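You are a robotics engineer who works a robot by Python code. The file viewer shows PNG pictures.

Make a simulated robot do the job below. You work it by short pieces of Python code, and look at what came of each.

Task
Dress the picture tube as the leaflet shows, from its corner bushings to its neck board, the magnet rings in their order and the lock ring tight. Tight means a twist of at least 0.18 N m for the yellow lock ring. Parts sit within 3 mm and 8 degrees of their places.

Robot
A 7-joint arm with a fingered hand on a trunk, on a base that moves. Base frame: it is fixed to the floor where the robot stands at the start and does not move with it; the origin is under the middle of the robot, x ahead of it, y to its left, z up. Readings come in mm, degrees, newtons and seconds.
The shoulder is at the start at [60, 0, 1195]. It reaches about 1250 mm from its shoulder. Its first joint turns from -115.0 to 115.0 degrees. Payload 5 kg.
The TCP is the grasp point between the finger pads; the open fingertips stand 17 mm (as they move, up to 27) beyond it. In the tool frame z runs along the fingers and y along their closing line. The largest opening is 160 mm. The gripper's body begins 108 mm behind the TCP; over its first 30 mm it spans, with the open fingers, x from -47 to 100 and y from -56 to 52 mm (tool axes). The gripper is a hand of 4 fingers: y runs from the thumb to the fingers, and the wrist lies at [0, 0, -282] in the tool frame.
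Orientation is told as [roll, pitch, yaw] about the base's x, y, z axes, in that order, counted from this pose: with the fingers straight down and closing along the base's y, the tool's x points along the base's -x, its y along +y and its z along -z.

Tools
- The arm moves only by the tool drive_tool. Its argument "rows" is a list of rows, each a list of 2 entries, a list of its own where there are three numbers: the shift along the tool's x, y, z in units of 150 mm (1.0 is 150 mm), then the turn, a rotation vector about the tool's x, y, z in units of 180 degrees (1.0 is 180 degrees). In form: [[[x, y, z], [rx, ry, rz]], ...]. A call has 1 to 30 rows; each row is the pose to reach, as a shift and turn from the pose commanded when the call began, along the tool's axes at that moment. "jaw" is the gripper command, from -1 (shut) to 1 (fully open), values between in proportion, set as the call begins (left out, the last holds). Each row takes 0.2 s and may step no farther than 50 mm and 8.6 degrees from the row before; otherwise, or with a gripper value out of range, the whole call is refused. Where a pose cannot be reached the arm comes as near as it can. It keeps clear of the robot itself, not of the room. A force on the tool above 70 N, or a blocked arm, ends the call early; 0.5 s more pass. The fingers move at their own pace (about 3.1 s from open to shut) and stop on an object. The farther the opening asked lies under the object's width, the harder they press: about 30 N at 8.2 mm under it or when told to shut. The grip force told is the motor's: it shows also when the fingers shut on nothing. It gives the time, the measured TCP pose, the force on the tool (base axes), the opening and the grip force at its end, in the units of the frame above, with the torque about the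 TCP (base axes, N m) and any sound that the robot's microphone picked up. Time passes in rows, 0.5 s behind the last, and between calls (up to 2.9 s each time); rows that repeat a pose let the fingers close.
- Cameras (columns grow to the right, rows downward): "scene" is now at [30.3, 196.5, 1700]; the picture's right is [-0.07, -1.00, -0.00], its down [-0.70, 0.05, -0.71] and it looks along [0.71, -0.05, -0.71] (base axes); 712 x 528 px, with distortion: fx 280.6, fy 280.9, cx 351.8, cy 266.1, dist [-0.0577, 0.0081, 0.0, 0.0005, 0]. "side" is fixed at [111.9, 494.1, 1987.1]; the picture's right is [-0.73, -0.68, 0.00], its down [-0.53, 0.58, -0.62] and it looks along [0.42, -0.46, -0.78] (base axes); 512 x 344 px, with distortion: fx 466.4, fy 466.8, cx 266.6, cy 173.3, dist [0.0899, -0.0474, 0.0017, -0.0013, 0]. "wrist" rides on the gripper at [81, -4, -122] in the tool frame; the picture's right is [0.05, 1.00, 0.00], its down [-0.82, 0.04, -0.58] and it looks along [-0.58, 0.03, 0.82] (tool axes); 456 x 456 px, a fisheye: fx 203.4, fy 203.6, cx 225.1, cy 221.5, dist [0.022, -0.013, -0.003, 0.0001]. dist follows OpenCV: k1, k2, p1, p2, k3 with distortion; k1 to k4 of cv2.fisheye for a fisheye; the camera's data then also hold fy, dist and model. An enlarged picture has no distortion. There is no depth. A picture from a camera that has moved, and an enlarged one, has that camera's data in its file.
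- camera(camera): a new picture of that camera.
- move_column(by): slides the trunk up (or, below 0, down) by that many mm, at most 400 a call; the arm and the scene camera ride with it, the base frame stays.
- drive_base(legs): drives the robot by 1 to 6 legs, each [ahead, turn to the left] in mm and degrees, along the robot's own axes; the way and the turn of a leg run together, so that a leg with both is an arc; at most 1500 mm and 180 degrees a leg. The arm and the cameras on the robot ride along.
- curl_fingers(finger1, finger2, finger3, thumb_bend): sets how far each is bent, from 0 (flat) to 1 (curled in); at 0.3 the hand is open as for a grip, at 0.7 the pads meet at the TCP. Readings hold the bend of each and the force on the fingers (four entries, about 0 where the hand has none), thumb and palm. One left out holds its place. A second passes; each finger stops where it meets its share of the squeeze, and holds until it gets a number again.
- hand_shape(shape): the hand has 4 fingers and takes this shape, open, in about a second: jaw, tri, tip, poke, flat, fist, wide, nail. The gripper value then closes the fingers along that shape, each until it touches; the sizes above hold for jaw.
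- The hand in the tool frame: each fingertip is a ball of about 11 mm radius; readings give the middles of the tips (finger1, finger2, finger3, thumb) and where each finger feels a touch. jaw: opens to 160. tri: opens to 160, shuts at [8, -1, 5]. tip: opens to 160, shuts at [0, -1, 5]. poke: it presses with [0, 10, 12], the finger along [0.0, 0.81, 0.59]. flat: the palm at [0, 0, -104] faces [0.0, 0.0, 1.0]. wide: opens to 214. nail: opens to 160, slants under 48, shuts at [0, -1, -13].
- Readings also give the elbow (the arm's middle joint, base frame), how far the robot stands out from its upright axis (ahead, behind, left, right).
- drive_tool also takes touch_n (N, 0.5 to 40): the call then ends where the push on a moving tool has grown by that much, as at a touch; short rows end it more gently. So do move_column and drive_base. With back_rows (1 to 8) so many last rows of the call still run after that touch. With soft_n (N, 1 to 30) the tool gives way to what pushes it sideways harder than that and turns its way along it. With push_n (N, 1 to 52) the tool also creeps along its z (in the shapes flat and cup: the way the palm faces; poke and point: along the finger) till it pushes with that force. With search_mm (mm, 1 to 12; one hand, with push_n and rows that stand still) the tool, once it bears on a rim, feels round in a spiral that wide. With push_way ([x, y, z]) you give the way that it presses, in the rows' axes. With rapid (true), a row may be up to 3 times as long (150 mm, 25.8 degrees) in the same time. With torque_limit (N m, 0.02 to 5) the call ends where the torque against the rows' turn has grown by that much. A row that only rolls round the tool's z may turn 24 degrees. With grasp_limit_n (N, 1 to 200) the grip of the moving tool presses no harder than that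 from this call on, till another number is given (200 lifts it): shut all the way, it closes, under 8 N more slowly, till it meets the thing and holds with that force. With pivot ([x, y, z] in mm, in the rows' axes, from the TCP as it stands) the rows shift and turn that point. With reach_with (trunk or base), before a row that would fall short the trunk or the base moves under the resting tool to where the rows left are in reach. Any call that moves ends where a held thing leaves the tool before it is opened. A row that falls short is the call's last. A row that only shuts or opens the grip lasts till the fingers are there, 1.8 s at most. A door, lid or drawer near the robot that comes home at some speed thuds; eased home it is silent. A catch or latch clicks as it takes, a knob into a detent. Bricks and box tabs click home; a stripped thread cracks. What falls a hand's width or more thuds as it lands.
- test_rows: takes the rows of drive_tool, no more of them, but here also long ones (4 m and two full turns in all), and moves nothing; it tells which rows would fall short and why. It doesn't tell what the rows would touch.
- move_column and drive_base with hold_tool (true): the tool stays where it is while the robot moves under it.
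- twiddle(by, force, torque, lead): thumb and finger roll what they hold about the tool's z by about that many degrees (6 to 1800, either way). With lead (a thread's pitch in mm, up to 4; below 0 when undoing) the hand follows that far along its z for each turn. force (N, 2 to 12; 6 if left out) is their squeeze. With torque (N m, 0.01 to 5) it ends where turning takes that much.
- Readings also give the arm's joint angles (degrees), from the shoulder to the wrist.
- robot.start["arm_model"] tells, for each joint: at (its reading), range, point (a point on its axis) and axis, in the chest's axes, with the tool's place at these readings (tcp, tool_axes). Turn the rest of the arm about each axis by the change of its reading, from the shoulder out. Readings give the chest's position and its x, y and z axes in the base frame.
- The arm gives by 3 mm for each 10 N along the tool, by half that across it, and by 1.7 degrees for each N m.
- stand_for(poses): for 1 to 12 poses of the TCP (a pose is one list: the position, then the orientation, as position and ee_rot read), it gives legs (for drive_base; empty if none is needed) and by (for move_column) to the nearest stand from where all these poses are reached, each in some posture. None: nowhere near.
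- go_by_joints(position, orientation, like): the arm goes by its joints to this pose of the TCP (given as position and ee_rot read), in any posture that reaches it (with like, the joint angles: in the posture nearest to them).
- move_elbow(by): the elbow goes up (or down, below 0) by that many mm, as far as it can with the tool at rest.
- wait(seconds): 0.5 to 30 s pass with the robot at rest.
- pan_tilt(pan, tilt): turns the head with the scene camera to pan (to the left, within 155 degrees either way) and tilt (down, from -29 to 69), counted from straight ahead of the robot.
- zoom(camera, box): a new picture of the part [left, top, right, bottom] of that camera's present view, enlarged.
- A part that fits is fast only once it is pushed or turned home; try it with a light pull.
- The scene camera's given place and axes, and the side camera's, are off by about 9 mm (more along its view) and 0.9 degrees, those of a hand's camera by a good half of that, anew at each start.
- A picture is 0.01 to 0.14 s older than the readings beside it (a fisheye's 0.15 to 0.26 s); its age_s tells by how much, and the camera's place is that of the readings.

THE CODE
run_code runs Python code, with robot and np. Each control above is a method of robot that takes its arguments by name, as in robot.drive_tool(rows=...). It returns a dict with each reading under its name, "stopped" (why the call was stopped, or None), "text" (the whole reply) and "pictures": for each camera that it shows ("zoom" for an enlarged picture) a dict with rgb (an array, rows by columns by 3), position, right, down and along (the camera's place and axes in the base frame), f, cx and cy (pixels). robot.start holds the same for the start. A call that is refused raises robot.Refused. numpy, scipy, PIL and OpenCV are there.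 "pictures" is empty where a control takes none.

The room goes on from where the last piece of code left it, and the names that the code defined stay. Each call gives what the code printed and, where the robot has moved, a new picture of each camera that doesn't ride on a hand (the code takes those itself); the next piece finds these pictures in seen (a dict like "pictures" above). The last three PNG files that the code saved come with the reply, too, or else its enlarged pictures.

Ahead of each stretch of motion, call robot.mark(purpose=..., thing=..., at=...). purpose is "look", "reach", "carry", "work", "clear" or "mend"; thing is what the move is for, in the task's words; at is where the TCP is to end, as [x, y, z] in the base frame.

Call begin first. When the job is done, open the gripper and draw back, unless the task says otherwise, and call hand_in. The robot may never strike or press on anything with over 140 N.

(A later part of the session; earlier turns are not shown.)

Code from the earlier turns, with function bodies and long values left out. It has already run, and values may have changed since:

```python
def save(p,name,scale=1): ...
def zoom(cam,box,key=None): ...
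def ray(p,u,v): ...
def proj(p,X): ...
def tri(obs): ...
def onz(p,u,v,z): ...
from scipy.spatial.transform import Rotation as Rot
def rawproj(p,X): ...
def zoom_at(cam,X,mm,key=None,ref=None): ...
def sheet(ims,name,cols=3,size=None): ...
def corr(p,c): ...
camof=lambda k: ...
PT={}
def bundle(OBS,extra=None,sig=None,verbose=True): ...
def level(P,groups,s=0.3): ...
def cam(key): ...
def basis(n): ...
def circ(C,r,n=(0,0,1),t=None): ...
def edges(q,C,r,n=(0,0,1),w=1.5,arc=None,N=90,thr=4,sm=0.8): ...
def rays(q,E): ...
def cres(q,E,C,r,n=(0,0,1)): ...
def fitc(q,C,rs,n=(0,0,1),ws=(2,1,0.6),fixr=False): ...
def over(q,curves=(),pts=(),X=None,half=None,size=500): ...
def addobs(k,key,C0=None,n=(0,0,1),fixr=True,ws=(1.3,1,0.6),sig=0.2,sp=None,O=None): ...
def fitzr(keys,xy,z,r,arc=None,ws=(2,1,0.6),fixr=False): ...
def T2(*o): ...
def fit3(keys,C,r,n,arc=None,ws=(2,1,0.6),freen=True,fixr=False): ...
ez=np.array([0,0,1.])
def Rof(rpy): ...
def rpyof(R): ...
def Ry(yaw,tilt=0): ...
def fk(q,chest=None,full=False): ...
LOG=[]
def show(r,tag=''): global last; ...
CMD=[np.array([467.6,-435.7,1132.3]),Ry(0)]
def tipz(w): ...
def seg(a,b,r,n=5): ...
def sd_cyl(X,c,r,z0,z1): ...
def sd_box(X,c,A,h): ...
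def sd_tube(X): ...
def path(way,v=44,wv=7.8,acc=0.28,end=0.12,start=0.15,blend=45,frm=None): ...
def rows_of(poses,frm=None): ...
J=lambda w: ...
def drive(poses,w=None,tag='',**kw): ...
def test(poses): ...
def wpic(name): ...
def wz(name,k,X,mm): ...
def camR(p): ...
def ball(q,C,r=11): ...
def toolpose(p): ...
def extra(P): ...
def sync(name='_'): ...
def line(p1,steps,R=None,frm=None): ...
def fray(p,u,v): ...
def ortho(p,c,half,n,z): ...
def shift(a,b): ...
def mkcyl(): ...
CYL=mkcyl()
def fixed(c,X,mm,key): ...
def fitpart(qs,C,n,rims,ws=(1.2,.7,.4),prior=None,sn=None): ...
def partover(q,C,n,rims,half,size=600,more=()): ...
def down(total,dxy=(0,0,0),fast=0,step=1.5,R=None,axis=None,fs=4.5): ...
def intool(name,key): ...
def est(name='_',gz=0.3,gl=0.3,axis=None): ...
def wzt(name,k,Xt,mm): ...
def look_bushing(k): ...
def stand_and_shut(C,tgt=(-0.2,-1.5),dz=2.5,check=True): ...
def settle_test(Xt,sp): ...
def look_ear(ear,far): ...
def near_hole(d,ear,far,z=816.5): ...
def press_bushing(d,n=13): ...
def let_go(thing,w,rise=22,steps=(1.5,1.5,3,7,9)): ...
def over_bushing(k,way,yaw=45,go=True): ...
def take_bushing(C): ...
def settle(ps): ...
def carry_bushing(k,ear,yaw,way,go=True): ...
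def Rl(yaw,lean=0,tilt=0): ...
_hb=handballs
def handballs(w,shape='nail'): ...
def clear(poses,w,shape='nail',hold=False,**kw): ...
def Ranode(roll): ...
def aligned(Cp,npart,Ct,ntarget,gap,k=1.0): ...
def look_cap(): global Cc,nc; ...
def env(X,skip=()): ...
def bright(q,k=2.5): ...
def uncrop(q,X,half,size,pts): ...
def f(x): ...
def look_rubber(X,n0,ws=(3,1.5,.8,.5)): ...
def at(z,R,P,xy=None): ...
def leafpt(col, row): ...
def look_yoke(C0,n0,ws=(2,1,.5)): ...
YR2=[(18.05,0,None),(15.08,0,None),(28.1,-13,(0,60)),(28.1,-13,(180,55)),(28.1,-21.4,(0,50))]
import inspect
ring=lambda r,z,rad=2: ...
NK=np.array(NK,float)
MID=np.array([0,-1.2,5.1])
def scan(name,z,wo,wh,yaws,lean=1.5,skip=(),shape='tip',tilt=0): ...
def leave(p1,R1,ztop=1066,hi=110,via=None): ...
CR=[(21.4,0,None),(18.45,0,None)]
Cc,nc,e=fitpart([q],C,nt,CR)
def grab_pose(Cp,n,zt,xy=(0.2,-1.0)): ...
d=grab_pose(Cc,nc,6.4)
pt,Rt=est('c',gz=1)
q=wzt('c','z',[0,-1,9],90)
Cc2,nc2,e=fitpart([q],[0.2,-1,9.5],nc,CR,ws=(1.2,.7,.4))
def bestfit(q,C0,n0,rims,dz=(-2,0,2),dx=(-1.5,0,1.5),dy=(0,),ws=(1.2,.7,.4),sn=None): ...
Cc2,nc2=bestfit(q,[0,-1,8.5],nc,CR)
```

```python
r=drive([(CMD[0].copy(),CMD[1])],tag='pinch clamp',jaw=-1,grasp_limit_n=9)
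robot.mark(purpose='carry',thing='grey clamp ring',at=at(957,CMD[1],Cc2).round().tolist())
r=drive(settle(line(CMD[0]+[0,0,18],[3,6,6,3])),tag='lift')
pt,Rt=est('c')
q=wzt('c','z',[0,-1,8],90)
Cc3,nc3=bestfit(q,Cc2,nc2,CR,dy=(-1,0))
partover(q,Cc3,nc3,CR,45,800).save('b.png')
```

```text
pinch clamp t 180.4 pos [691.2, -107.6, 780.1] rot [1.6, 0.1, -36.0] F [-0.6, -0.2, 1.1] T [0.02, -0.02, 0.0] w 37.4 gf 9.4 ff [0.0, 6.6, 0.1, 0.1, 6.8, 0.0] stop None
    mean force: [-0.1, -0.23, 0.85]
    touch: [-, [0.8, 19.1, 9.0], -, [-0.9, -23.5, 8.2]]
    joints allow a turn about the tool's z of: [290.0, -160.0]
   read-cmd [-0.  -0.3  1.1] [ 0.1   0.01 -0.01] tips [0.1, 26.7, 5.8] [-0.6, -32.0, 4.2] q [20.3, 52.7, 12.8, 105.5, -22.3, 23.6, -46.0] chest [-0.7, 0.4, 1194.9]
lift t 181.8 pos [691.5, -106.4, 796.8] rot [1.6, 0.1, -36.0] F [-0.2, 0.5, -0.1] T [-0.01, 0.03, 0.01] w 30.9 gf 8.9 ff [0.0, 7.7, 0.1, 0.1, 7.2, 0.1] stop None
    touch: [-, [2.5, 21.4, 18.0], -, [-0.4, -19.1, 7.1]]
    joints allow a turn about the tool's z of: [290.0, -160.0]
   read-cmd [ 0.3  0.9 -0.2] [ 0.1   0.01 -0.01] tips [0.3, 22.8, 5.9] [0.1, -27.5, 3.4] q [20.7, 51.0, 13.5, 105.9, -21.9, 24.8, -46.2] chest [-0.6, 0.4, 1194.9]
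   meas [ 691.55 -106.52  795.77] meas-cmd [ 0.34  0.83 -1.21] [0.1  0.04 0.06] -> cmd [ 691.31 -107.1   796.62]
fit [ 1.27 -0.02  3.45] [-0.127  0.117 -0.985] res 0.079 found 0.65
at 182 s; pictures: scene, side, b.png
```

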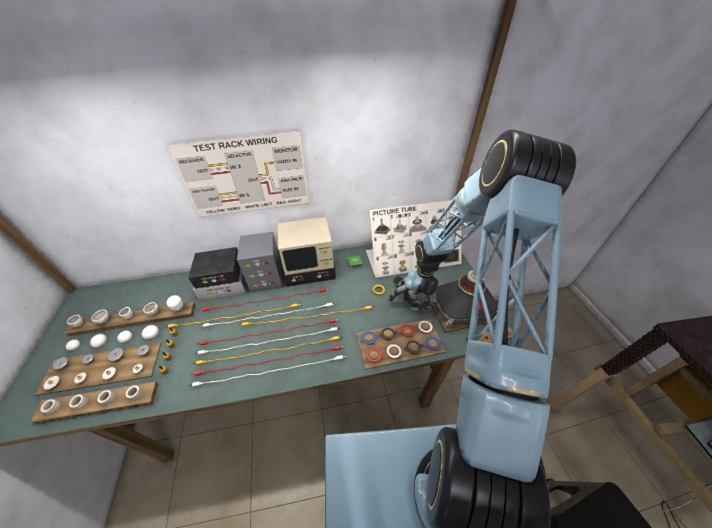

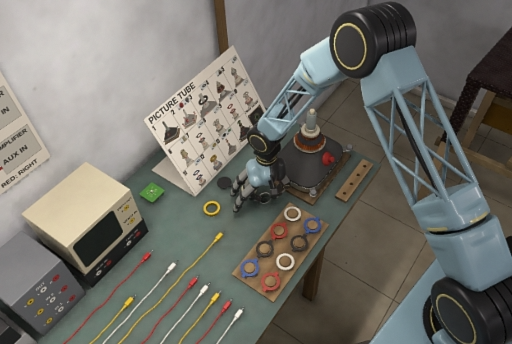

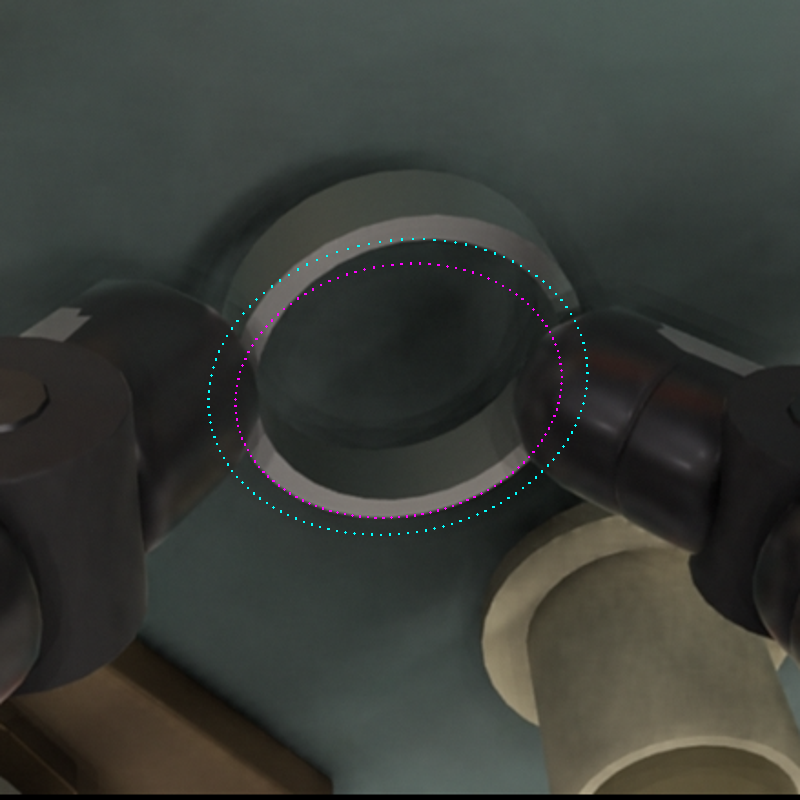

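```python
n0=np.array([0,0.27,-1]);n0/=np.linalg.norm(n0)
CRa=[(21.4,0,(0,50)),(18.45,0,(0,50)),(21.4,0,(180,50)),(18.45,0,(180,50))]
Cc3,nc3=bestfit(q,[0.5,0,12],n0,CRa,dy=(-1,1),dz=(-2,-1,0,1,2))
partover(q,Cc3,nc3,CR,45,800).save('b.png')
for t,r_ in LOG:
    print(t,'|',r_['time_s'],r_.get('shape'),r_['position'],r_['ee_rot'],r_['grip_width'],r_['fingertips'][1],r_['fingertips'][3],r_['fingertips'][0],[l for l in r_['text'].split('\n') if l.startswith('touch')])
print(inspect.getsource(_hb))
```

```text
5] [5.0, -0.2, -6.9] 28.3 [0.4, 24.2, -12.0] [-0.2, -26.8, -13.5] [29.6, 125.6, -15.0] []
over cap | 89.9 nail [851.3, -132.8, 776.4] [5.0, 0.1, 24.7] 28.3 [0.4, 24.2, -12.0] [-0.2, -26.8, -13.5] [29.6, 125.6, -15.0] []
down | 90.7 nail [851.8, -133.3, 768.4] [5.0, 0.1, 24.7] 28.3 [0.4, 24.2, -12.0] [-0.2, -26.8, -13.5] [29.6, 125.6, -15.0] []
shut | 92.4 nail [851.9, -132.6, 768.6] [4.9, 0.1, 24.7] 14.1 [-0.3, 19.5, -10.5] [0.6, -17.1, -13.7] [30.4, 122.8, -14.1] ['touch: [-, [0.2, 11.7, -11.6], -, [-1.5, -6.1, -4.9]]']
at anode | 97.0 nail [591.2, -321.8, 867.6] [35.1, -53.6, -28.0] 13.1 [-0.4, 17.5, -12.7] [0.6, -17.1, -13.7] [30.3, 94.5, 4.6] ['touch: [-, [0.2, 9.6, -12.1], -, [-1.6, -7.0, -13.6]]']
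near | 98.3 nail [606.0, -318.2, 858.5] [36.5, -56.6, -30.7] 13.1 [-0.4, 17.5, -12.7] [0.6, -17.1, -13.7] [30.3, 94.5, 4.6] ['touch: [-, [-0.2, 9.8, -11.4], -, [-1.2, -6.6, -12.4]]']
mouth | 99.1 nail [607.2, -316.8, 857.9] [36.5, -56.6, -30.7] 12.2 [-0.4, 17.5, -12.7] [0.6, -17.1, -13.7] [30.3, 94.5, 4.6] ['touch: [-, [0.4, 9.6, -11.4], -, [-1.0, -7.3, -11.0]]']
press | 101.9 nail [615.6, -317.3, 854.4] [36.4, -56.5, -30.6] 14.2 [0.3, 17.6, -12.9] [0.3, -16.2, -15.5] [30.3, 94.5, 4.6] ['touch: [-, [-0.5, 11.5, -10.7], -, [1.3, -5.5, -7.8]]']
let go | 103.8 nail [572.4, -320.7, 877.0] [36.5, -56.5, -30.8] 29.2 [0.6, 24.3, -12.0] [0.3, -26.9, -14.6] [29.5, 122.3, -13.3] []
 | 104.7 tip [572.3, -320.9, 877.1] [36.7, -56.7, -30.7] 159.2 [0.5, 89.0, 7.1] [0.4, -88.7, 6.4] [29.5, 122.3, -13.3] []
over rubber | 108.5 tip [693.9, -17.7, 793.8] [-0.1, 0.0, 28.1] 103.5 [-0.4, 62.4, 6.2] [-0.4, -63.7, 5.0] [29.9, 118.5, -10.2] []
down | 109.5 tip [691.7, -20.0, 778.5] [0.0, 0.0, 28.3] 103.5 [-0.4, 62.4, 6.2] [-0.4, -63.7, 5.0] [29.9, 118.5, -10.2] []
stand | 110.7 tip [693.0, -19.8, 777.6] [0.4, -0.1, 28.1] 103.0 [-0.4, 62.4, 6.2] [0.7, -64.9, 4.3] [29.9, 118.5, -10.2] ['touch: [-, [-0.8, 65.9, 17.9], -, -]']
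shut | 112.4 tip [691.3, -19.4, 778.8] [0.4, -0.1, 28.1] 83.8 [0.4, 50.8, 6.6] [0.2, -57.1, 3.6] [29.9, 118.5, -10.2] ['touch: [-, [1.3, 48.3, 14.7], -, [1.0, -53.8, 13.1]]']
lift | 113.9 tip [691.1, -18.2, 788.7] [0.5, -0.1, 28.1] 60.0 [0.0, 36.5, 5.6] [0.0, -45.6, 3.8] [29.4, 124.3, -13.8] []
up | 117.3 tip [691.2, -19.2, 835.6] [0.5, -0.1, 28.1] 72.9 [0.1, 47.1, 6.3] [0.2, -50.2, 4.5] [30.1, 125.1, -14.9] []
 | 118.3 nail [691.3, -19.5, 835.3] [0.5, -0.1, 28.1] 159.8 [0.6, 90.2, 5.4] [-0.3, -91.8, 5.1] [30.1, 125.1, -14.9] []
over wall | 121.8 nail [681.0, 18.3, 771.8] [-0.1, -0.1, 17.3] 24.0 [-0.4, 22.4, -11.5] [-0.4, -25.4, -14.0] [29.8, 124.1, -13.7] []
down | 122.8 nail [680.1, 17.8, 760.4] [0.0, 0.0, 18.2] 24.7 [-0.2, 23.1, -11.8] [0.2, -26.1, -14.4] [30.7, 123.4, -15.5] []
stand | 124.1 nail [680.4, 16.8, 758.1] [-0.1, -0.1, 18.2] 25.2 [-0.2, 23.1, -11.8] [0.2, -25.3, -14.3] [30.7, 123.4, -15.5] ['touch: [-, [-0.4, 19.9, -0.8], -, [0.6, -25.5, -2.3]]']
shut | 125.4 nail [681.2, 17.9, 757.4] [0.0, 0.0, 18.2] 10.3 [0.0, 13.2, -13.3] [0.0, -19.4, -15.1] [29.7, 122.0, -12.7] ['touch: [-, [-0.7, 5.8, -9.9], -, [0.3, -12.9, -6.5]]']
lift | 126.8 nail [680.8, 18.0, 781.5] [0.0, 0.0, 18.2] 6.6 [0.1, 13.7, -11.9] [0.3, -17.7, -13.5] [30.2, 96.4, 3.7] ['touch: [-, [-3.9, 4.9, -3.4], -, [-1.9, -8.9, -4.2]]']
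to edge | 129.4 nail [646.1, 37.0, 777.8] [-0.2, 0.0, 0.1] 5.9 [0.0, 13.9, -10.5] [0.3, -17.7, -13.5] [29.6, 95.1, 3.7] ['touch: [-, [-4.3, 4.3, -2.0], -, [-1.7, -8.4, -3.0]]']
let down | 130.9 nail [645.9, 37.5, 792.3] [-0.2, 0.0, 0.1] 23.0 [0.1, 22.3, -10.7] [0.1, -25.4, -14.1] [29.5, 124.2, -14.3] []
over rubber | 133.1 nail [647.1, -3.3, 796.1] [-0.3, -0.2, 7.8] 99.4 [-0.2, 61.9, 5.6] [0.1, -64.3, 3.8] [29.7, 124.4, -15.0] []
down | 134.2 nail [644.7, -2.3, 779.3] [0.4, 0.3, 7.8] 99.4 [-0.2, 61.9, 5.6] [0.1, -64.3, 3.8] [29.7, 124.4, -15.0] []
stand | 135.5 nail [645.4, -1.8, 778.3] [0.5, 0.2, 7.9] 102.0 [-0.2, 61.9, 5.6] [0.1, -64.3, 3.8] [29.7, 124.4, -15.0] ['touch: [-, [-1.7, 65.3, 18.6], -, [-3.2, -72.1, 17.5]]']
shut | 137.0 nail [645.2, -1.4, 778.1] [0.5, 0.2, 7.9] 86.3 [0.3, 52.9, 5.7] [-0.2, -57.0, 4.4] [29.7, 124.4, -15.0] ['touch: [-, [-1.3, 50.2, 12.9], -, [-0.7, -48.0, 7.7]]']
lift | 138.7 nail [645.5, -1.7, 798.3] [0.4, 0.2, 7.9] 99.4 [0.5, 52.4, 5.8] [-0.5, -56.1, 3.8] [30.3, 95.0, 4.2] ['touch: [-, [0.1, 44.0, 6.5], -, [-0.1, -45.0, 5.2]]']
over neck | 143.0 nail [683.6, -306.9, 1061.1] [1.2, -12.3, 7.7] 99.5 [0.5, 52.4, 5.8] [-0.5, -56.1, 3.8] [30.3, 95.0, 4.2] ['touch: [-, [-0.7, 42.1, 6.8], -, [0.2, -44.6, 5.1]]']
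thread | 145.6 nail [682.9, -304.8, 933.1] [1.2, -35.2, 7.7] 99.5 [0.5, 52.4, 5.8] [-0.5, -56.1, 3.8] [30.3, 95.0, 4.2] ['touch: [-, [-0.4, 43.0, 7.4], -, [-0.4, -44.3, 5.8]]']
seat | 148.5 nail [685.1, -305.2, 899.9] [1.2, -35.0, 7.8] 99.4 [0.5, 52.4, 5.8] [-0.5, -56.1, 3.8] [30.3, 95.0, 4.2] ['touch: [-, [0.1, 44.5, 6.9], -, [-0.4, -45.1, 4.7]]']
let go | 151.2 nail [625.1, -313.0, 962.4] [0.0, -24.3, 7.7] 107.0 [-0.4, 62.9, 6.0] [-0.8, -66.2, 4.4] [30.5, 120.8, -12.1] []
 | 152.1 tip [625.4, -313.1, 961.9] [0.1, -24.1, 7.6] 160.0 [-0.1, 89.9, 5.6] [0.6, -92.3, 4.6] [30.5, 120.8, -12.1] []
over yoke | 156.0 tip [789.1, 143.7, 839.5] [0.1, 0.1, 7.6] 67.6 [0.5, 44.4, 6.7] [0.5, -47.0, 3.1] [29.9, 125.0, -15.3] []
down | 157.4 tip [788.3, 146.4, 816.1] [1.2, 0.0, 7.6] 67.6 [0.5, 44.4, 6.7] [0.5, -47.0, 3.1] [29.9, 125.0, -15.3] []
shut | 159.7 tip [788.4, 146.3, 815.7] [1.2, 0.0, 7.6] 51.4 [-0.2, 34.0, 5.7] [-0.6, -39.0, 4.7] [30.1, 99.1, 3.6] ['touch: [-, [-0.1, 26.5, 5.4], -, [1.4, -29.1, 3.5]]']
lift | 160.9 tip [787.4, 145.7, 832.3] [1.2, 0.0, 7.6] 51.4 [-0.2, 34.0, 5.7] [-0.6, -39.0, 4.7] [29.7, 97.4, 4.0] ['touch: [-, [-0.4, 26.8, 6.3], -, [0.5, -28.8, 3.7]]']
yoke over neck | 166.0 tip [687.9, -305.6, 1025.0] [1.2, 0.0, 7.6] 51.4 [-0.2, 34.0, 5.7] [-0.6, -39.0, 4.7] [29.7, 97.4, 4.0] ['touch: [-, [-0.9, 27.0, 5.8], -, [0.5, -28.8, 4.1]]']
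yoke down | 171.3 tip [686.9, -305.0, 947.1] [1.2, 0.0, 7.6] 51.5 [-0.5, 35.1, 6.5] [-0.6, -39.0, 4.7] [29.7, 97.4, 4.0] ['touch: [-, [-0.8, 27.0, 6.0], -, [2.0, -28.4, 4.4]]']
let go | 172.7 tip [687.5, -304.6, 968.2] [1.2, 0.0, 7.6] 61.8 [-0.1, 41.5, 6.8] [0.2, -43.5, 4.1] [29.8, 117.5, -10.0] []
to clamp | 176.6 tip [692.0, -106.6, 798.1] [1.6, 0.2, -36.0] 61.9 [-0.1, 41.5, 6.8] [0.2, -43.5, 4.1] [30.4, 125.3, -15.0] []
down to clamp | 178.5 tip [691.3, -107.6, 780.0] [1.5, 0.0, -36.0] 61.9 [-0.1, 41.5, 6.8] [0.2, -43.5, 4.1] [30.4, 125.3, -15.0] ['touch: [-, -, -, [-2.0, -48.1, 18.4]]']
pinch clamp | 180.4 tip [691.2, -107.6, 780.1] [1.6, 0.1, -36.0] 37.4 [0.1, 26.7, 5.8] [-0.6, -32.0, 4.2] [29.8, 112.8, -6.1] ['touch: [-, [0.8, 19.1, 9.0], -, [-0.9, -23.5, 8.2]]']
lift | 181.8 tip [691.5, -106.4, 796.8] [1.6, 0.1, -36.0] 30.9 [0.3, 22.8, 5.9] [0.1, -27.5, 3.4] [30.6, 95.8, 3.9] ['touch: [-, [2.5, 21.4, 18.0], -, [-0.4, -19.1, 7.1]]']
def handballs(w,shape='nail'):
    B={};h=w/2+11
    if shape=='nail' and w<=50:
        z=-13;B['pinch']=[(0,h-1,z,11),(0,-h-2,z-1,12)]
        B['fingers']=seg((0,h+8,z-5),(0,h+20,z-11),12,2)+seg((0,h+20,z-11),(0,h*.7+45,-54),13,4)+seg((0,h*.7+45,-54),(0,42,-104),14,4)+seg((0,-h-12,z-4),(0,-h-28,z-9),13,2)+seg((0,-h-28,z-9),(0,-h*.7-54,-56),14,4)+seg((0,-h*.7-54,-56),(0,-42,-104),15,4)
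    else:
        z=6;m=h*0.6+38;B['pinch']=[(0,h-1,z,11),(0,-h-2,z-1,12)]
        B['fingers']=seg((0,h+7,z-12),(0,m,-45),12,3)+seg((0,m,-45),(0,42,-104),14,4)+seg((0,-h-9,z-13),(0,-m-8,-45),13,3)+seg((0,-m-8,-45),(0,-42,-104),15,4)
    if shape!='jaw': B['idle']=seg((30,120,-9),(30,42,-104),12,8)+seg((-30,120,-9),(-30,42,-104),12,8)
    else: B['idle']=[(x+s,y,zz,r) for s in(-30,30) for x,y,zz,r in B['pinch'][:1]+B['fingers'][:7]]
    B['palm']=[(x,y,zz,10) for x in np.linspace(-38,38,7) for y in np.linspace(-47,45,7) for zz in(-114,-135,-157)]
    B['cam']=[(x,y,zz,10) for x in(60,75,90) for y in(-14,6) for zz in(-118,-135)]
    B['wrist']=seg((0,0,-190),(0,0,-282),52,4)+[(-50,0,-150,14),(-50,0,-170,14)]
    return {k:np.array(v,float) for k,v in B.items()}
at 182 s; pictures: b.png
```

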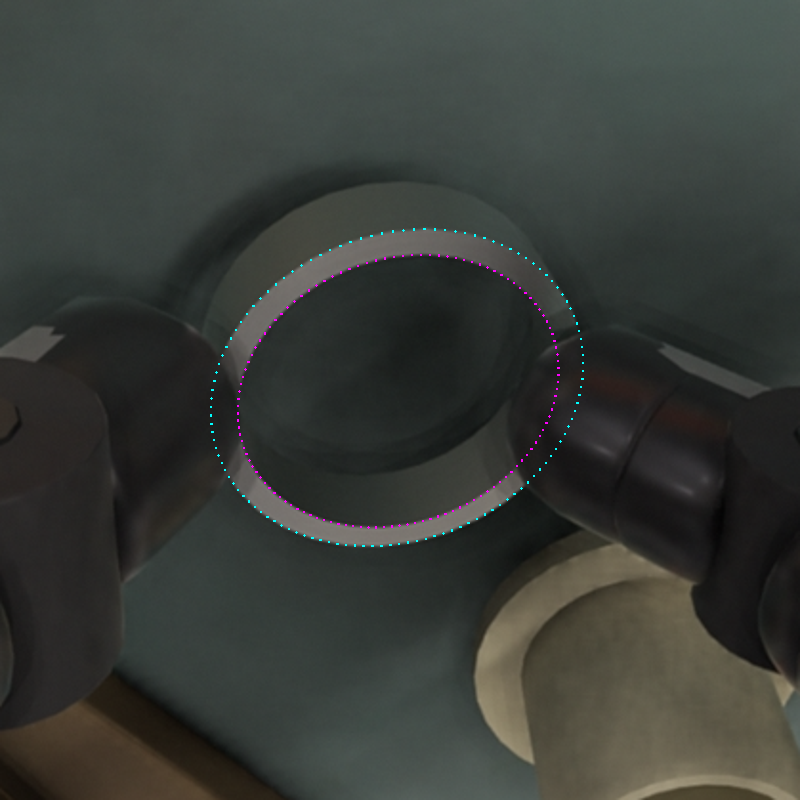

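```python
print(Cc3,nc3)
for z in (810,820,830,840,850):
    for dxy in ([0,0],[10,15]):
        print(z,dxy,[x[:3] for x in clear((np.array([CMD[0][0]+dxy[0],CMD[0][1]+dxy[1],z]),CMD[1]),160,'tip',n=3)])
Rn=Rl(-36,2)
g=(np.array([*PT['clamp'][:2],757.5])-Rn@MID*[1,1,0],Rn)
for y in (-45,-40,-36,-30):
    Rn=Rl(y,2); g=(np.array([*PT['clamp'][:2],757.5])-Rn@MID*[1,1,0],Rn)
    print(y,[x[:3] for x in clear(g,48,'nail',skip=['table','clamp'],n=4)],[x[:3] for x in clear((g[0]+[0,0,18],Rn),40,'nail',hold=True,skip=['clamp'],n=3)])
```

```text
[-0.2309  1.4742 10.8576] [-0.0569  0.2078 -0.9765]
810 [0, 0] [(0.9, 'fingers', 'tube'), (7.2, 'pinch', 'tube'), (20.6, 'pinch', 'tubeboard')]
810 [10, 15] [(14.4, 'fingers', 'tube'), (20.7, 'pinch', 'tube'), (25.3, 'pinch', 'tubeboard')]
820 [0, 0] [(3.1, 'fingers', 'tube'), (7.2, 'pinch', 'tube'), (30.5, 'pinch', 'tubeboard')]
820 [10, 15] [(15.6, 'fingers', 'tube'), (20.7, 'pinch', 'tube'), (34.2, 'pinch', 'tubeboard')]
830 [0, 0] [(8.2, 'pinch', 'tube'), (9.8, 'fingers', 'tube'), (33.9, 'fingers', 'seat_earNL')]
830 [10, 15] [(19.8, 'fingers', 'tube'), (21.3, 'pinch', 'tube'), (43.5, 'pinch', 'tubeboard')]
840 [0, 0] [(13.1, 'pinch', 'tube'), (16.5, 'fingers', 'tube'), (37.6, 'fingers', 'seat_earNL')]
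840 [10, 15] [(24.5, 'pinch', 'tube'), (26.2, 'fingers', 'tube'), (51.7, 'fingers', 'seat_earNL')]
850 [0, 0] [(20.0, 'pinch', 'tube'), (23.3, 'fingers', 'tube'), (43.0, 'fingers', 'seat_earNL')]
850 [10, 15] [(29.9, 'pinch', 'tube'), (33.1, 'fingers', 'tube'), (56.0, 'fingers', 'seat_earNL')]
-45 [(4.4, 'fingers', 'ringboard'), (11.4, 'idle', 'bcap'), (11.7, 'idle', 'sleeve'), (12.6, 'idle', 'yellow')] [(3.1, 'idle', 'table'), (8.9, 'idle', 'sleeve'), (13.4, 'idle', 'sleeveb')]
-40 [(7.3, 'fingers', 'ringboard'), (15.5, 'fingers', 'tubeboard'), (16.4, 'fingers', 'tube'), (16.9, 'idle', 'sleeve')] [(3.1, 'idle', 'table'), (14.8, 'idle', 'sleeve'), (17.6, 'pinch', 'table')]
-36 [(10.3, 'fingers', 'ringboard'), (12.5, 'fingers', 'tube'), (12.5, 'fingers', 'tubeboard'), (17.9, 'idle', 'yellow')] [(3.1, 'idle', 'table'), (17.1, 'fingers', 'tube'), (17.6, 'pinch', 'table')]
-30 [(7.1, 'fingers', 'tube'), (8.4, 'fingers', 'tubeboard'), (11.4, 'idle', 'yellow'), (15.7, 'fingers', 'ringboard')] [(3.1, 'idle', 'table'), (12.3, 'fingers', 'tube'), (17.6, 'pinch', 'table')]
at 182 s; pictures: none, as the robot has not moved
```

```python
robot.mark(purpose='mend',thing='grey clamp ring',at=(CMD[0]-[0,0,11]).round().tolist())
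r=drive(line(CMD[0]-[0,0,11.5],[4,3,2,1.5,1]),tag='set back',touch_n=1.5)
est('c',gz=0.7)
p0=CMD[0].copy()
ps=[(p0,CMD[1])]+line(p0+[0,0,1],[1])+path([(p0+[0,0,22],None,10),(np.array([p0[0]+10,p0[1]+15,826]),CMD[1])],frm=(p0+[0,0,1],CMD[1]),end=0.15)
r=drive(ps,w=56,tag='open, rise')
r=show(robot.hand_shape(shape='nail'),'nail')
pt,Rt=est('c')
Ct=Rt.T@(np.array([691,-108,770.2])-pt); q=wzt('c','z',Ct,90)
Cc,nc=bestfit(q,Ct,Rt.T@ez,CR,dx=(-3,-1.5,0,1.5,3),dy=(-3,0,3),dz=(0,)); print('world',pt+Rt@Cc,Rt@nc)
partover(q,Cc,nc,CR,45,800).save('b.png')
```

```text
set back t 183.3 pos [691.5, -106.3, 785.5] rot [1.6, 0.1, -36.0] F [0.2, 0.5, 1.2] T [0.03, 0.0, -0.03] w 30.9 gf 8.8 ff [0.0, 8.7, 0.0, 0.0, 7.6, 0.0] stop None
    touch: [-, [3.2, 22.4, 18.2], -, [-0.7, -19.5, 6.8]]
    joints allow a turn about the tool's z of: [290.0, -160.0]
   read-cmd [0.2 0.8 0.4] [ 0.08  0.   -0.02] tips [0.3, 22.8, 5.9] [0.1, -27.5, 3.4] q [20.5, 52.1, 13.1, 105.6, -22.1, 24.1, -46.1] chest [-0.7, 0.4, 1195.0]
   meas [ 691.37 -107.5   784.54] meas-cmd [ 0.06 -0.4  -0.58] [ 0.07 -0.02 -0.  ] -> cmd [ 691.32 -107.22  784.71]
open, rise t 186.0 pos [700.6, -92.7, 825.2] rot [1.6, 0.1, -36.0] F [-0.6, 0.3, 0.0] T [0.0, 0.01, 0.04] w 55.6 gf 0.0 ff [0.1, 0.0, 0.1, 0.1, 0.0, 0.1] stop None
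    joints allow a turn about the tool's z of: [290.0, -160.0]
   read-cmd [-0.7 -0.5 -0.8] [ 0.07  0.   -0.02] tips [-0.3, 38.5, 6.1] [0.1, -40.1, 3.8] q [20.2, 48.6, 14.7, 105.6, -20.8, 27.8, -45.8] chest [-0.7, 0.5, 1194.9]
nail t 186.9 pos [700.7, -92.8, 825.1] rot [1.6, 0.1, -36.0] F [-0.1, -0.4, -0.1] T [-0.04, -0.02, 0.01] w 160.0 gf 0.1 ff [0.0, 0.0, 0.1, 0.0, 0.0, 0.0] stop None
   meas [700.64 -93.25 824.76] meas-cmd [-0.68 -1.03 -1.24] [ 0.11  0.01 -0.01] -> cmd [701.12 -92.53 825.63]
fit [ -0.23 -18.41  54.6 ] [-0.001  0.025 -1.   ] res 0.020 found 1.00
world [ 691.062  -106.5417  770.0808] [ 0.0006 -0.0054  1.    ]
at 187 s; pictures: scene, side, b.png
```

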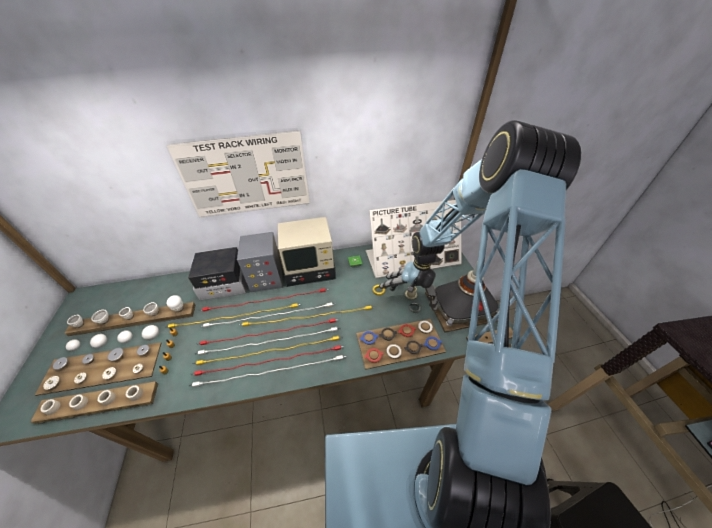

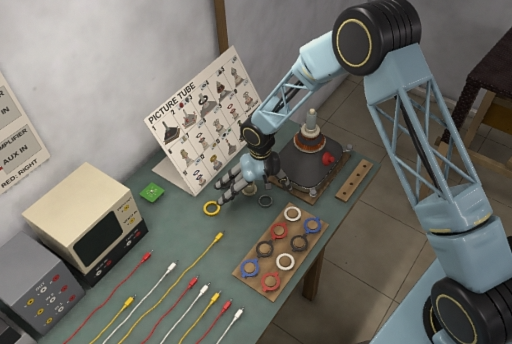

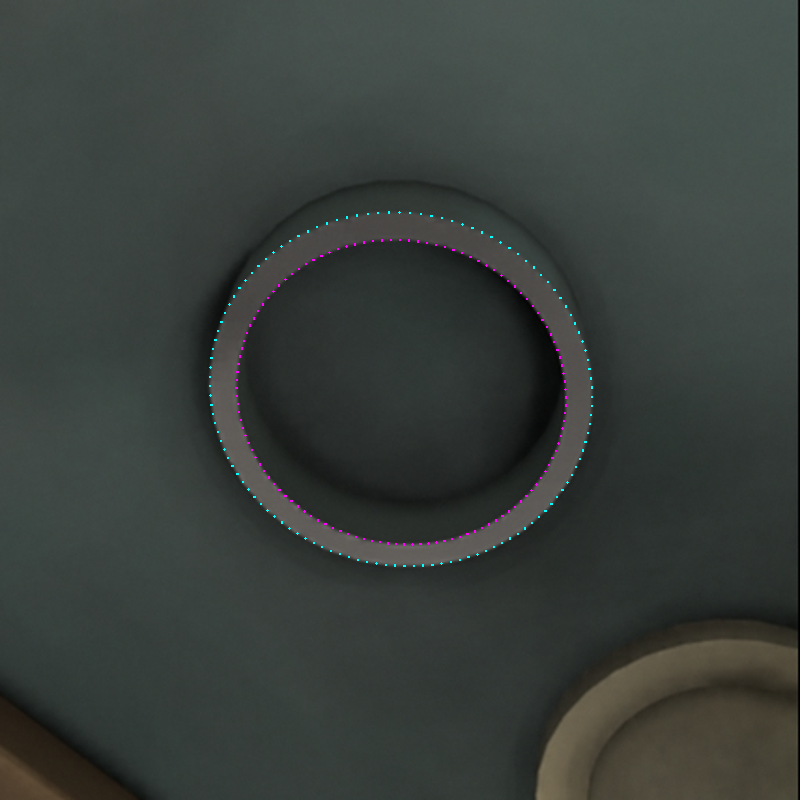

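```python
Rn=Rl(-36,2); W=CMD[0]+CMD[1]@Cc
pg=W-Rn@np.array([0,-0.3,-13.2]); print('grip pose',pg)
robot.mark(purpose='reach',thing='grey clamp ring',at=pg.round().tolist())
ps=line(pg+[0,0,42],[1,2,3,3,3,3,3,3,3,3,3,3],R=Rn); ps+=line(pg+[0,0,16],[5,8,8,5],frm=ps[-1])
r=drive(settle(ps),w=47.8,tag='nail over clamp')
pt,Rt=est('c')
Ct=Rt.T@(W-pt); q=wzt('c','z',Ct,90)
Cc,nc=bestfit(q,Ct,Rt.T@ez,CR,dy=(-1,1),dz=(-1,1)); print('world',pt+Rt@Cc,Rt@nc)
partover(q,Cc,nc,CR,45,800).save('b.png')
```

```text
grip pose [ 691.7647 -105.6949  757.362 ]
nail over clamp t 192.8 pos [691.8, -105.7, 775.5] rot [2.1, 0.1, -35.9] F [0.1, 0.6, 0.4] T [0.04, 0.02, 0.0] w 48.8 gf 0.1 ff [0.1, 0.1, 0.1, 0.0, 0.0, 0.0] stop None
    joints allow a turn about the tool's z of: [290.0, -160.0]
   read-cmd [ 0.  -0.   2.1] [0.14 0.02 0.1 ] tips [0.1, 35.2, -11.0] [0.6, -36.6, -14.1] q [20.5, 53.2, 13.0, 105.5, -22.1, 22.7, -46.2] chest [-0.7, 0.4, 1195.0]
   meas [ 691.57 -106.38  774.03] meas-cmd [-0.19 -0.69  0.67] [ 0.16 -0.03  0.06] -> cmd [ 691.71 -105.9   773.56]
fit [-0.46 -1.51  2.86] [-0.002  0.038 -0.999] res 0.022 found 1.00
world [ 691.192  -107.5429  770.8814] [ 0.0021 -0.0022  1.    ]
at 193 s; pictures: scene, side, b.png
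```

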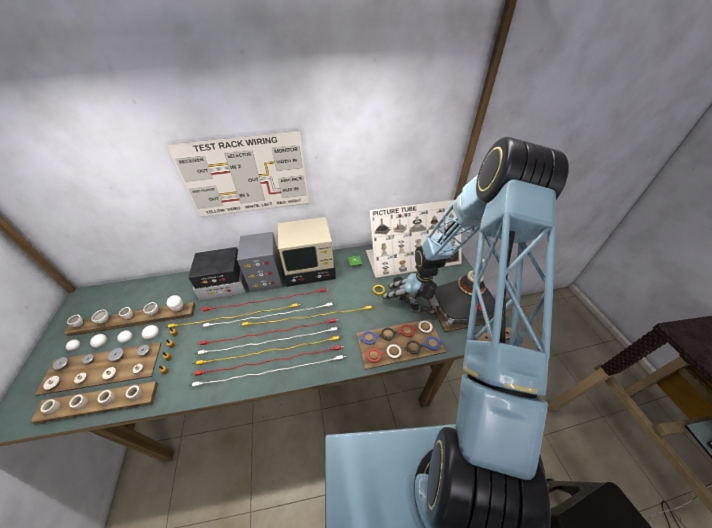

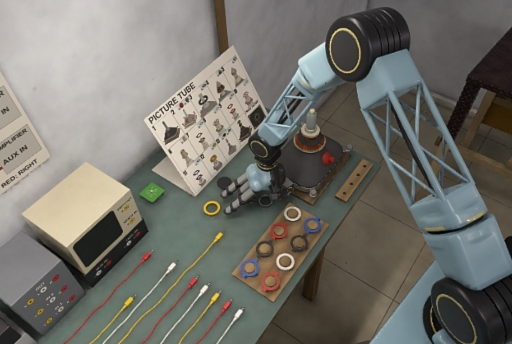

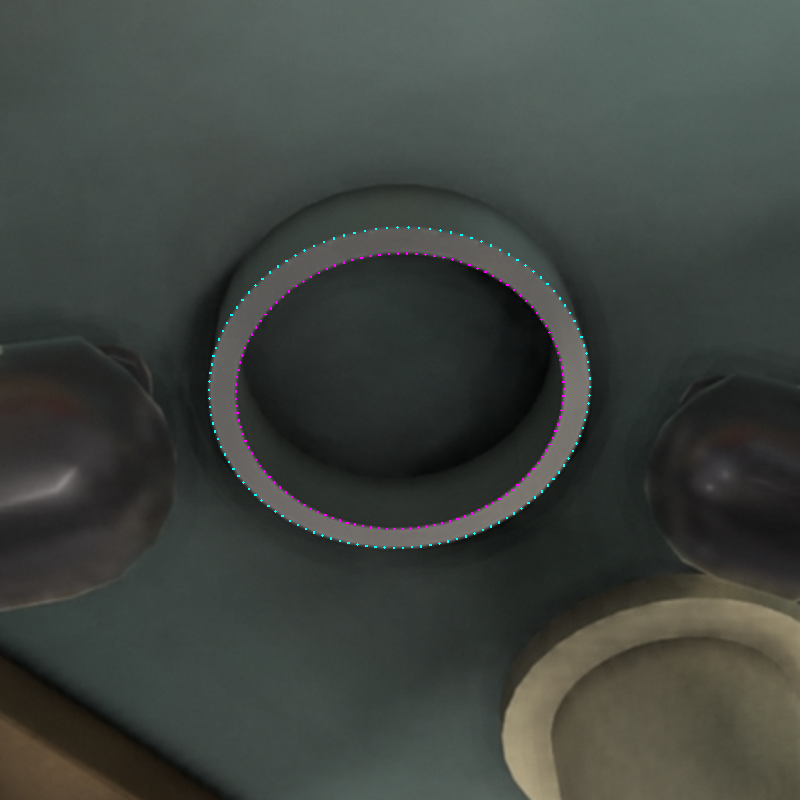

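```python
d=grab_pose(Cc,nc,-12.6,(0.1,-0.2)); print(d)
r=drive(line(CMD[0]+d,[5,4.5,3,1.5,1,.6]),tag='down to clamp',touch_n=3)
pt,Rt=est('c',gz=1 if r['stopped'] else .3)
q=wzt('c','z',[0,-1,-12],90); Cc2,nc2=bestfit(q,[0.1,-0.2,-12.3],nc,CRa,dz=(-1,0,1),dx=(-1,0,1))
partover(q,Cc2,nc2,CR,45,800).save('a.png')
if abs(Cc2[2]+12.3)<1.3 and abs(Cc2[0])<1.5:
    r=drive([(CMD[0].copy(),CMD[1])],tag='pinch clamp',jaw=-1,grasp_limit_n=8)
    robot.mark(purpose='carry',thing='grey clamp ring',at=at(957,CMD[1],Cc2).round().tolist())
    r=drive(settle(line(CMD[0]+[0,0,24],[5,8,8,3])),tag='lift')
    pt,Rt=est('c')
    q=wzt('c','z',[0,-1,-12],90)
    Cc3,nc3=bestfit(q,Cc2,nc2,CRa,dy=(-1,0,1))
    partover(q,Cc3,nc3,CR,45,800).save('b.png')
```

```text
[  0.007   -0.9426 -15.4976]
down to clamp t 194.3 pos [692.9, -105.8, 759.8] rot [2.1, 0.1, -35.9] F [0.8, -0.2, 1.8] T [-0.03, 0.03, 0.02] w 48.7 gf 0.1 ff [0.0, 0.1, 0.1, 0.0, 1.7, 0.0] stop None
    touch: [-, -, -, [0.0, -37.5, -2.7]]
    joints allow a turn about the tool's z of: [290.0, -160.0]
   read-cmd [1.2 1.  1.7] [0.11 0.03 0.09] tips [0.1, 35.2, -11.0] [0.6, -36.6, -14.1] q [20.1, 54.6, 12.5, 105.0, -22.5, 21.6, -46.0] chest [-0.7, 0.4, 1195.0]
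   meas [ 692.56 -106.23  759.78] meas-cmd [0.73 0.65 1.18] [ 0.15 -0.12  0.16] -> cmd [ 691.93 -106.65  758.42]
fit [  0.31  -0.77 -11.56] [-0.002  0.038 -0.999] res 0.022 found 1.00
pinch clamp t 195.8 pos [693.7, -104.8, 759.6] rot [2.6, 0.0, -36.0] F [0.4, 0.8, 2.7] T [0.23, -0.19, -0.01] w 36.5 gf 7.7 ff [1.2, 6.8, 1.5, 0.0, 6.7, 0.1] stop None
    mean force: [0.0, -0.31, 1.84]
    touch: [[29.6, 112.2, 5.4], [0.0, 20.1, -10.9], [-30.3, 109.7, 4.4], [-1.0, -20.7, -12.2]]
    joints allow a turn about the tool's z of: [290.0, -160.0]
   read-cmd [1.8 1.8 1.2] [ 0.42 -0.32 -0.04] tips [0.5, 28.0, -12.0] [0.5, -32.2, -13.8] q [20.3, 54.6, 12.7, 105.0, -22.4, 21.5, -46.1] chest [-0.8, 0.5, 1195.0]
lift t 197.2 pos [692.0, -107.9, 783.3] rot [2.3, 0.0, -36.0] F [-0.5, -0.5, 0.4] T [0.01, -0.02, 0.01] w 36.2 gf 7.8 ff [0.1, 7.0, 0.1, 0.0, 7.0, 0.0] stop None
    touch: [-, [0.7, 20.5, -10.5], -, [0.4, -21.4, -12.1]]
    joints allow a turn about the tool's z of: [290.0, -160.0]
   read-cmd [ 0.1 -1.3  0.9] [ 0.18 -0.15 -0.04] tips [0.5, 28.0, -12.0] [0.5, -32.2, -13.8] q [20.9, 52.3, 13.4, 105.8, -22.0, 23.3, -46.4] chest [-0.7, 0.4, 1194.9]
   meas [ 692.1  -107.81  782.16] meas-cmd [ 0.16 -1.17 -0.26] [ 0.14 -0.16  0.02] -> cmd [ 691.98 -107.    782.34]
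fit [ -0.45  -0.77 -12.04] [-0.003  0.032 -0.999] res 0.018 found 1.00
at 197 s; pictures: scene, side, a.png, b.png
```

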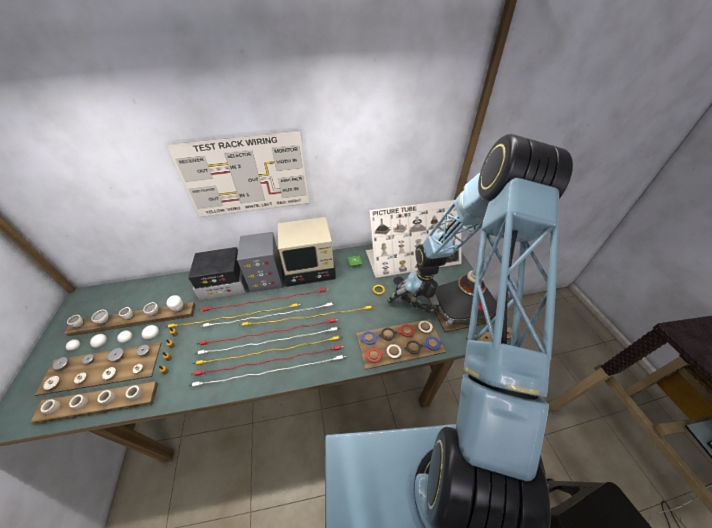

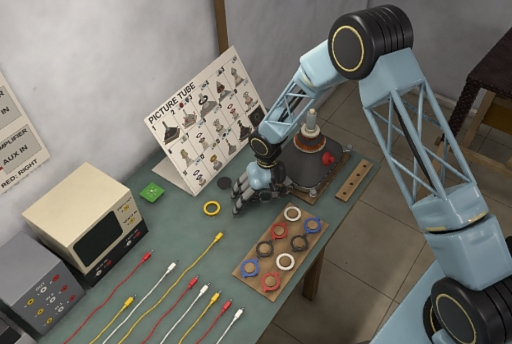

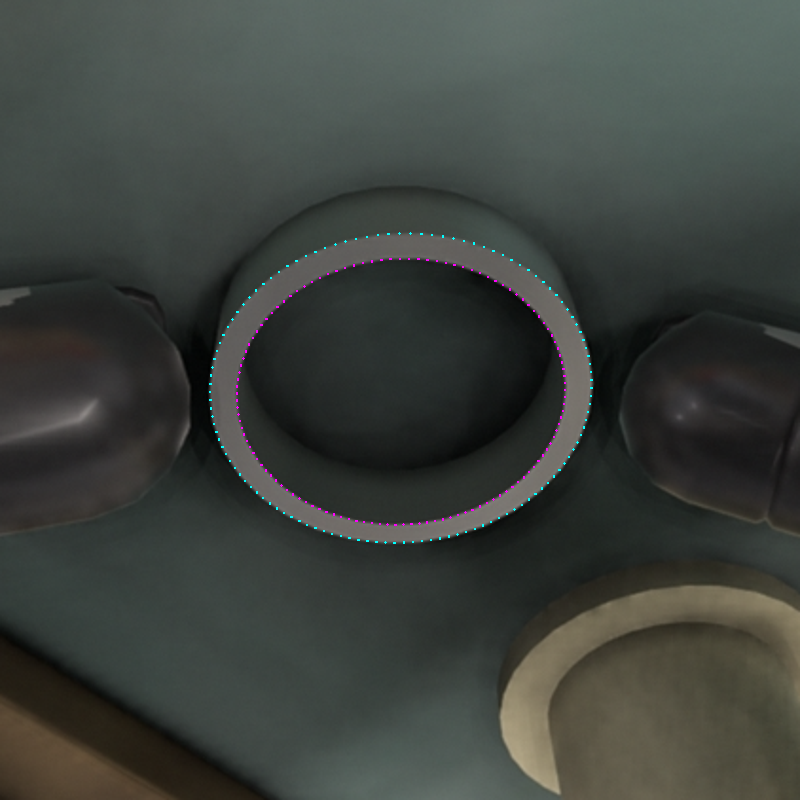

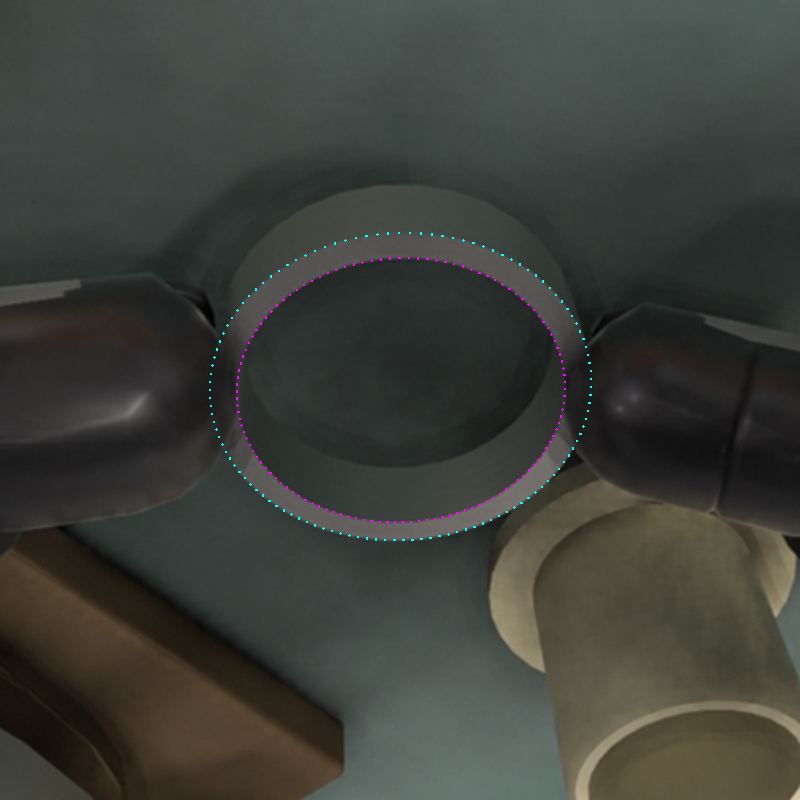

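```python
CYL.pop('clamp',None)
def level(n,yaw):
    """hand orientation that makes the held part's axis n (tool frame) upright"""
    R=Ry(yaw); v=R@(np.array(n)/np.linalg.norm(n)); return Rot.from_rotvec(np.cross(v,ez)).as_matrix()@R
def ringballs(C,r,dz,rad=1): return [[C[0]+r*np.cos(t),C[1]+r*np.sin(t),C[2]+dz,rad] for t in np.linspace(0,2*np.pi,24,endpoint=False)]
def carry(C,R,ztop,zend,h,rise=None,v2=30,off=(0,0,0)):
    """part's top point C: up, over the spigot (top at ztop) and straight down to zend"""
    p0=CMD[0].copy(); pA=at(ztop,R,C)+off; pB=at(zend,R,C)+off; d=np.array([*(p0-pA)[:2],0.]); L=np.linalg.norm(d); d/=L
    way=[(p0+[0,0,rise or 90],None,70),(pA+d*min(75,L*.4)+[0,0,4],R,50),(pA+d*2.5,R)]
    ps=path(way,end=0.3)+path([(pB,R)],v=v2,start=0.4,end=0.12,frm=(pA,R))
    fine=path(way,v=6,wv=2)+path([(pB,R)],v=6,frm=(pA,R))
    return settle(ps),fine
Rk=level(nc3,-36)
ps,fine=carry(Cc3,Rk,1052,974,11.3,rise=130)
print(len(ps),clear(fine,37,'nail',held=ringballs(Cc3,20,10.5),n=6)); test(ps)
print(np.array([p for p,_ in ps]).round(0))
```

```text
20 [(3.7, 'pinch', 'neck', 74), (4.1, 'held', 'neck', 72), (4.1, 'held', 'seat_yoke4', 82), (9.2, 'pinch', 'seat_yoke4', 82), (10.8, 'pinch', 'spigot', 72), (11.0, 'idle', 'table', 0)]
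every row is in reach
fingertips at the last pose, as now bent (base frame): [[720.0, -208.0, 962.0], [703.0, -282.0, 976.0], [768.0, -245.0, 961.0], [668.0, -330.0, 976.0]]
[[ 692. -107.  789.]
 [ 692. -107.  806.]
 [ 692. -107.  835.]
 [ 692. -110.  876.]
 [ 692. -122.  915.]
 [ 691. -143.  950.]
 [ 691. -171.  980.]
 [ 690. -199. 1010.]
 [ 689. -233. 1033.]
 [ 688. -267. 1041.]
 [ 688. -291. 1041.]
 [ 688. -303. 1040.]
 [ 688. -306. 1030.]
 [ 688. -306. 1014.]
 [ 688. -306.  991.]
 [ 688. -306.  975.]
 [ 688. -306.  965.]
 [ 688. -306.  962.]
 [ 688. -306.  962.]
 [ 688. -306.  962.]]
at 197 s; pictures: scene, side
```

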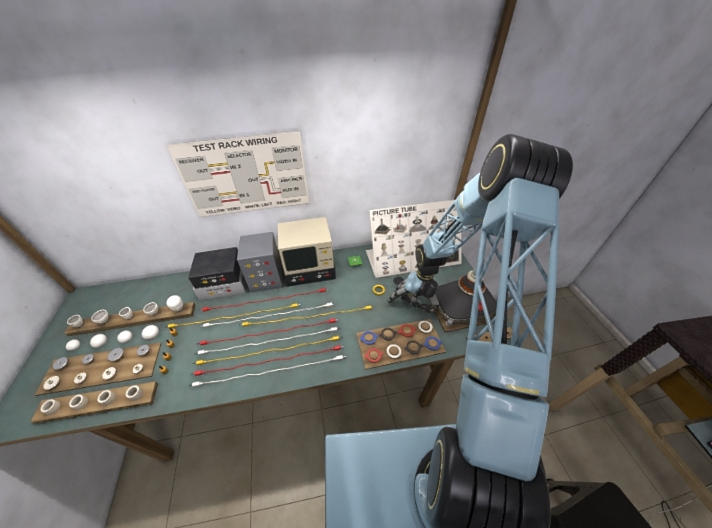

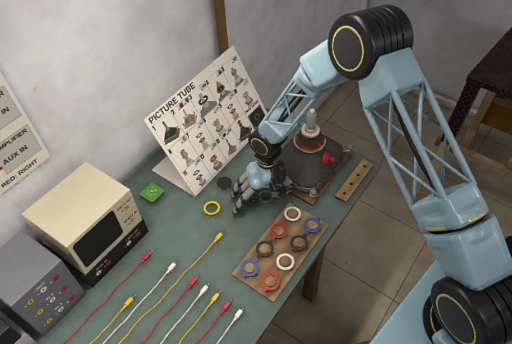

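```python
r=drive(ps,tag='clamp over collar')
pt,Rt=est('c')
q=wzt('c','z',[0,-1,-4],90)
Cc4,nc4=bestfit(q,Cc3,nc3,[(21.4,0,(0,60)),(18.45,0,(0,60)),(21.4,11.3,(0,45))],dz=(0,),dx=(0,),sn=1)
Yt=Rt.T@(np.array([*NK[:2],958.5])-pt); nt=Rt.T@ez; print('collar expected',Yt,nt)
partover(q,Yt,nt,YR2,45,900,more=[circ(Cc4,21.4,nc4)]).save('b.png'); save(q,'a.png',2)
```

```text
clamp over collar t 201.4 pos [687.2, -303.7, 963.1] rot [1.9, -0.3, -36.0] F [-0.4, 0.0, -0.6] T [0.0, 0.01, 0.0] w 36.2 gf 7.4 ff [0.0, 6.8, 0.0, 0.0, 7.0, 0.1] stop None
    touch: [-, [-0.2, 19.6, -10.9], -, [-0.5, -20.9, -11.6]]
    joints allow a turn about the tool's z of: [300.0, -140.0]
   read-cmd [-0.5  1.9  1.1] [-0.03 -0.12  0.  ] tips [0.5, 28.0, -12.0] [0.5, -32.2, -13.8] q [40.8, 40.9, 19.7, 98.0, -16.2, 43.4, -67.9] chest [-0.6, 0.3, 1194.9]
   meas [ 686.87 -304.35  961.55] meas-cmd [-0.79  1.24 -0.44] [-0.06 -0.06  0.08] -> cmd [ 687.42 -305.22  961.86]
fit [ -0.66  -0.82 -11.83] [-0.007  0.049 -0.999] res 0.037 found 0.90
collar expected [-1.2903 -1.6181  3.1619] [-0.004   0.0312 -0.9995]
at 201 s; pictures: scene, side, b.png, a.png
```

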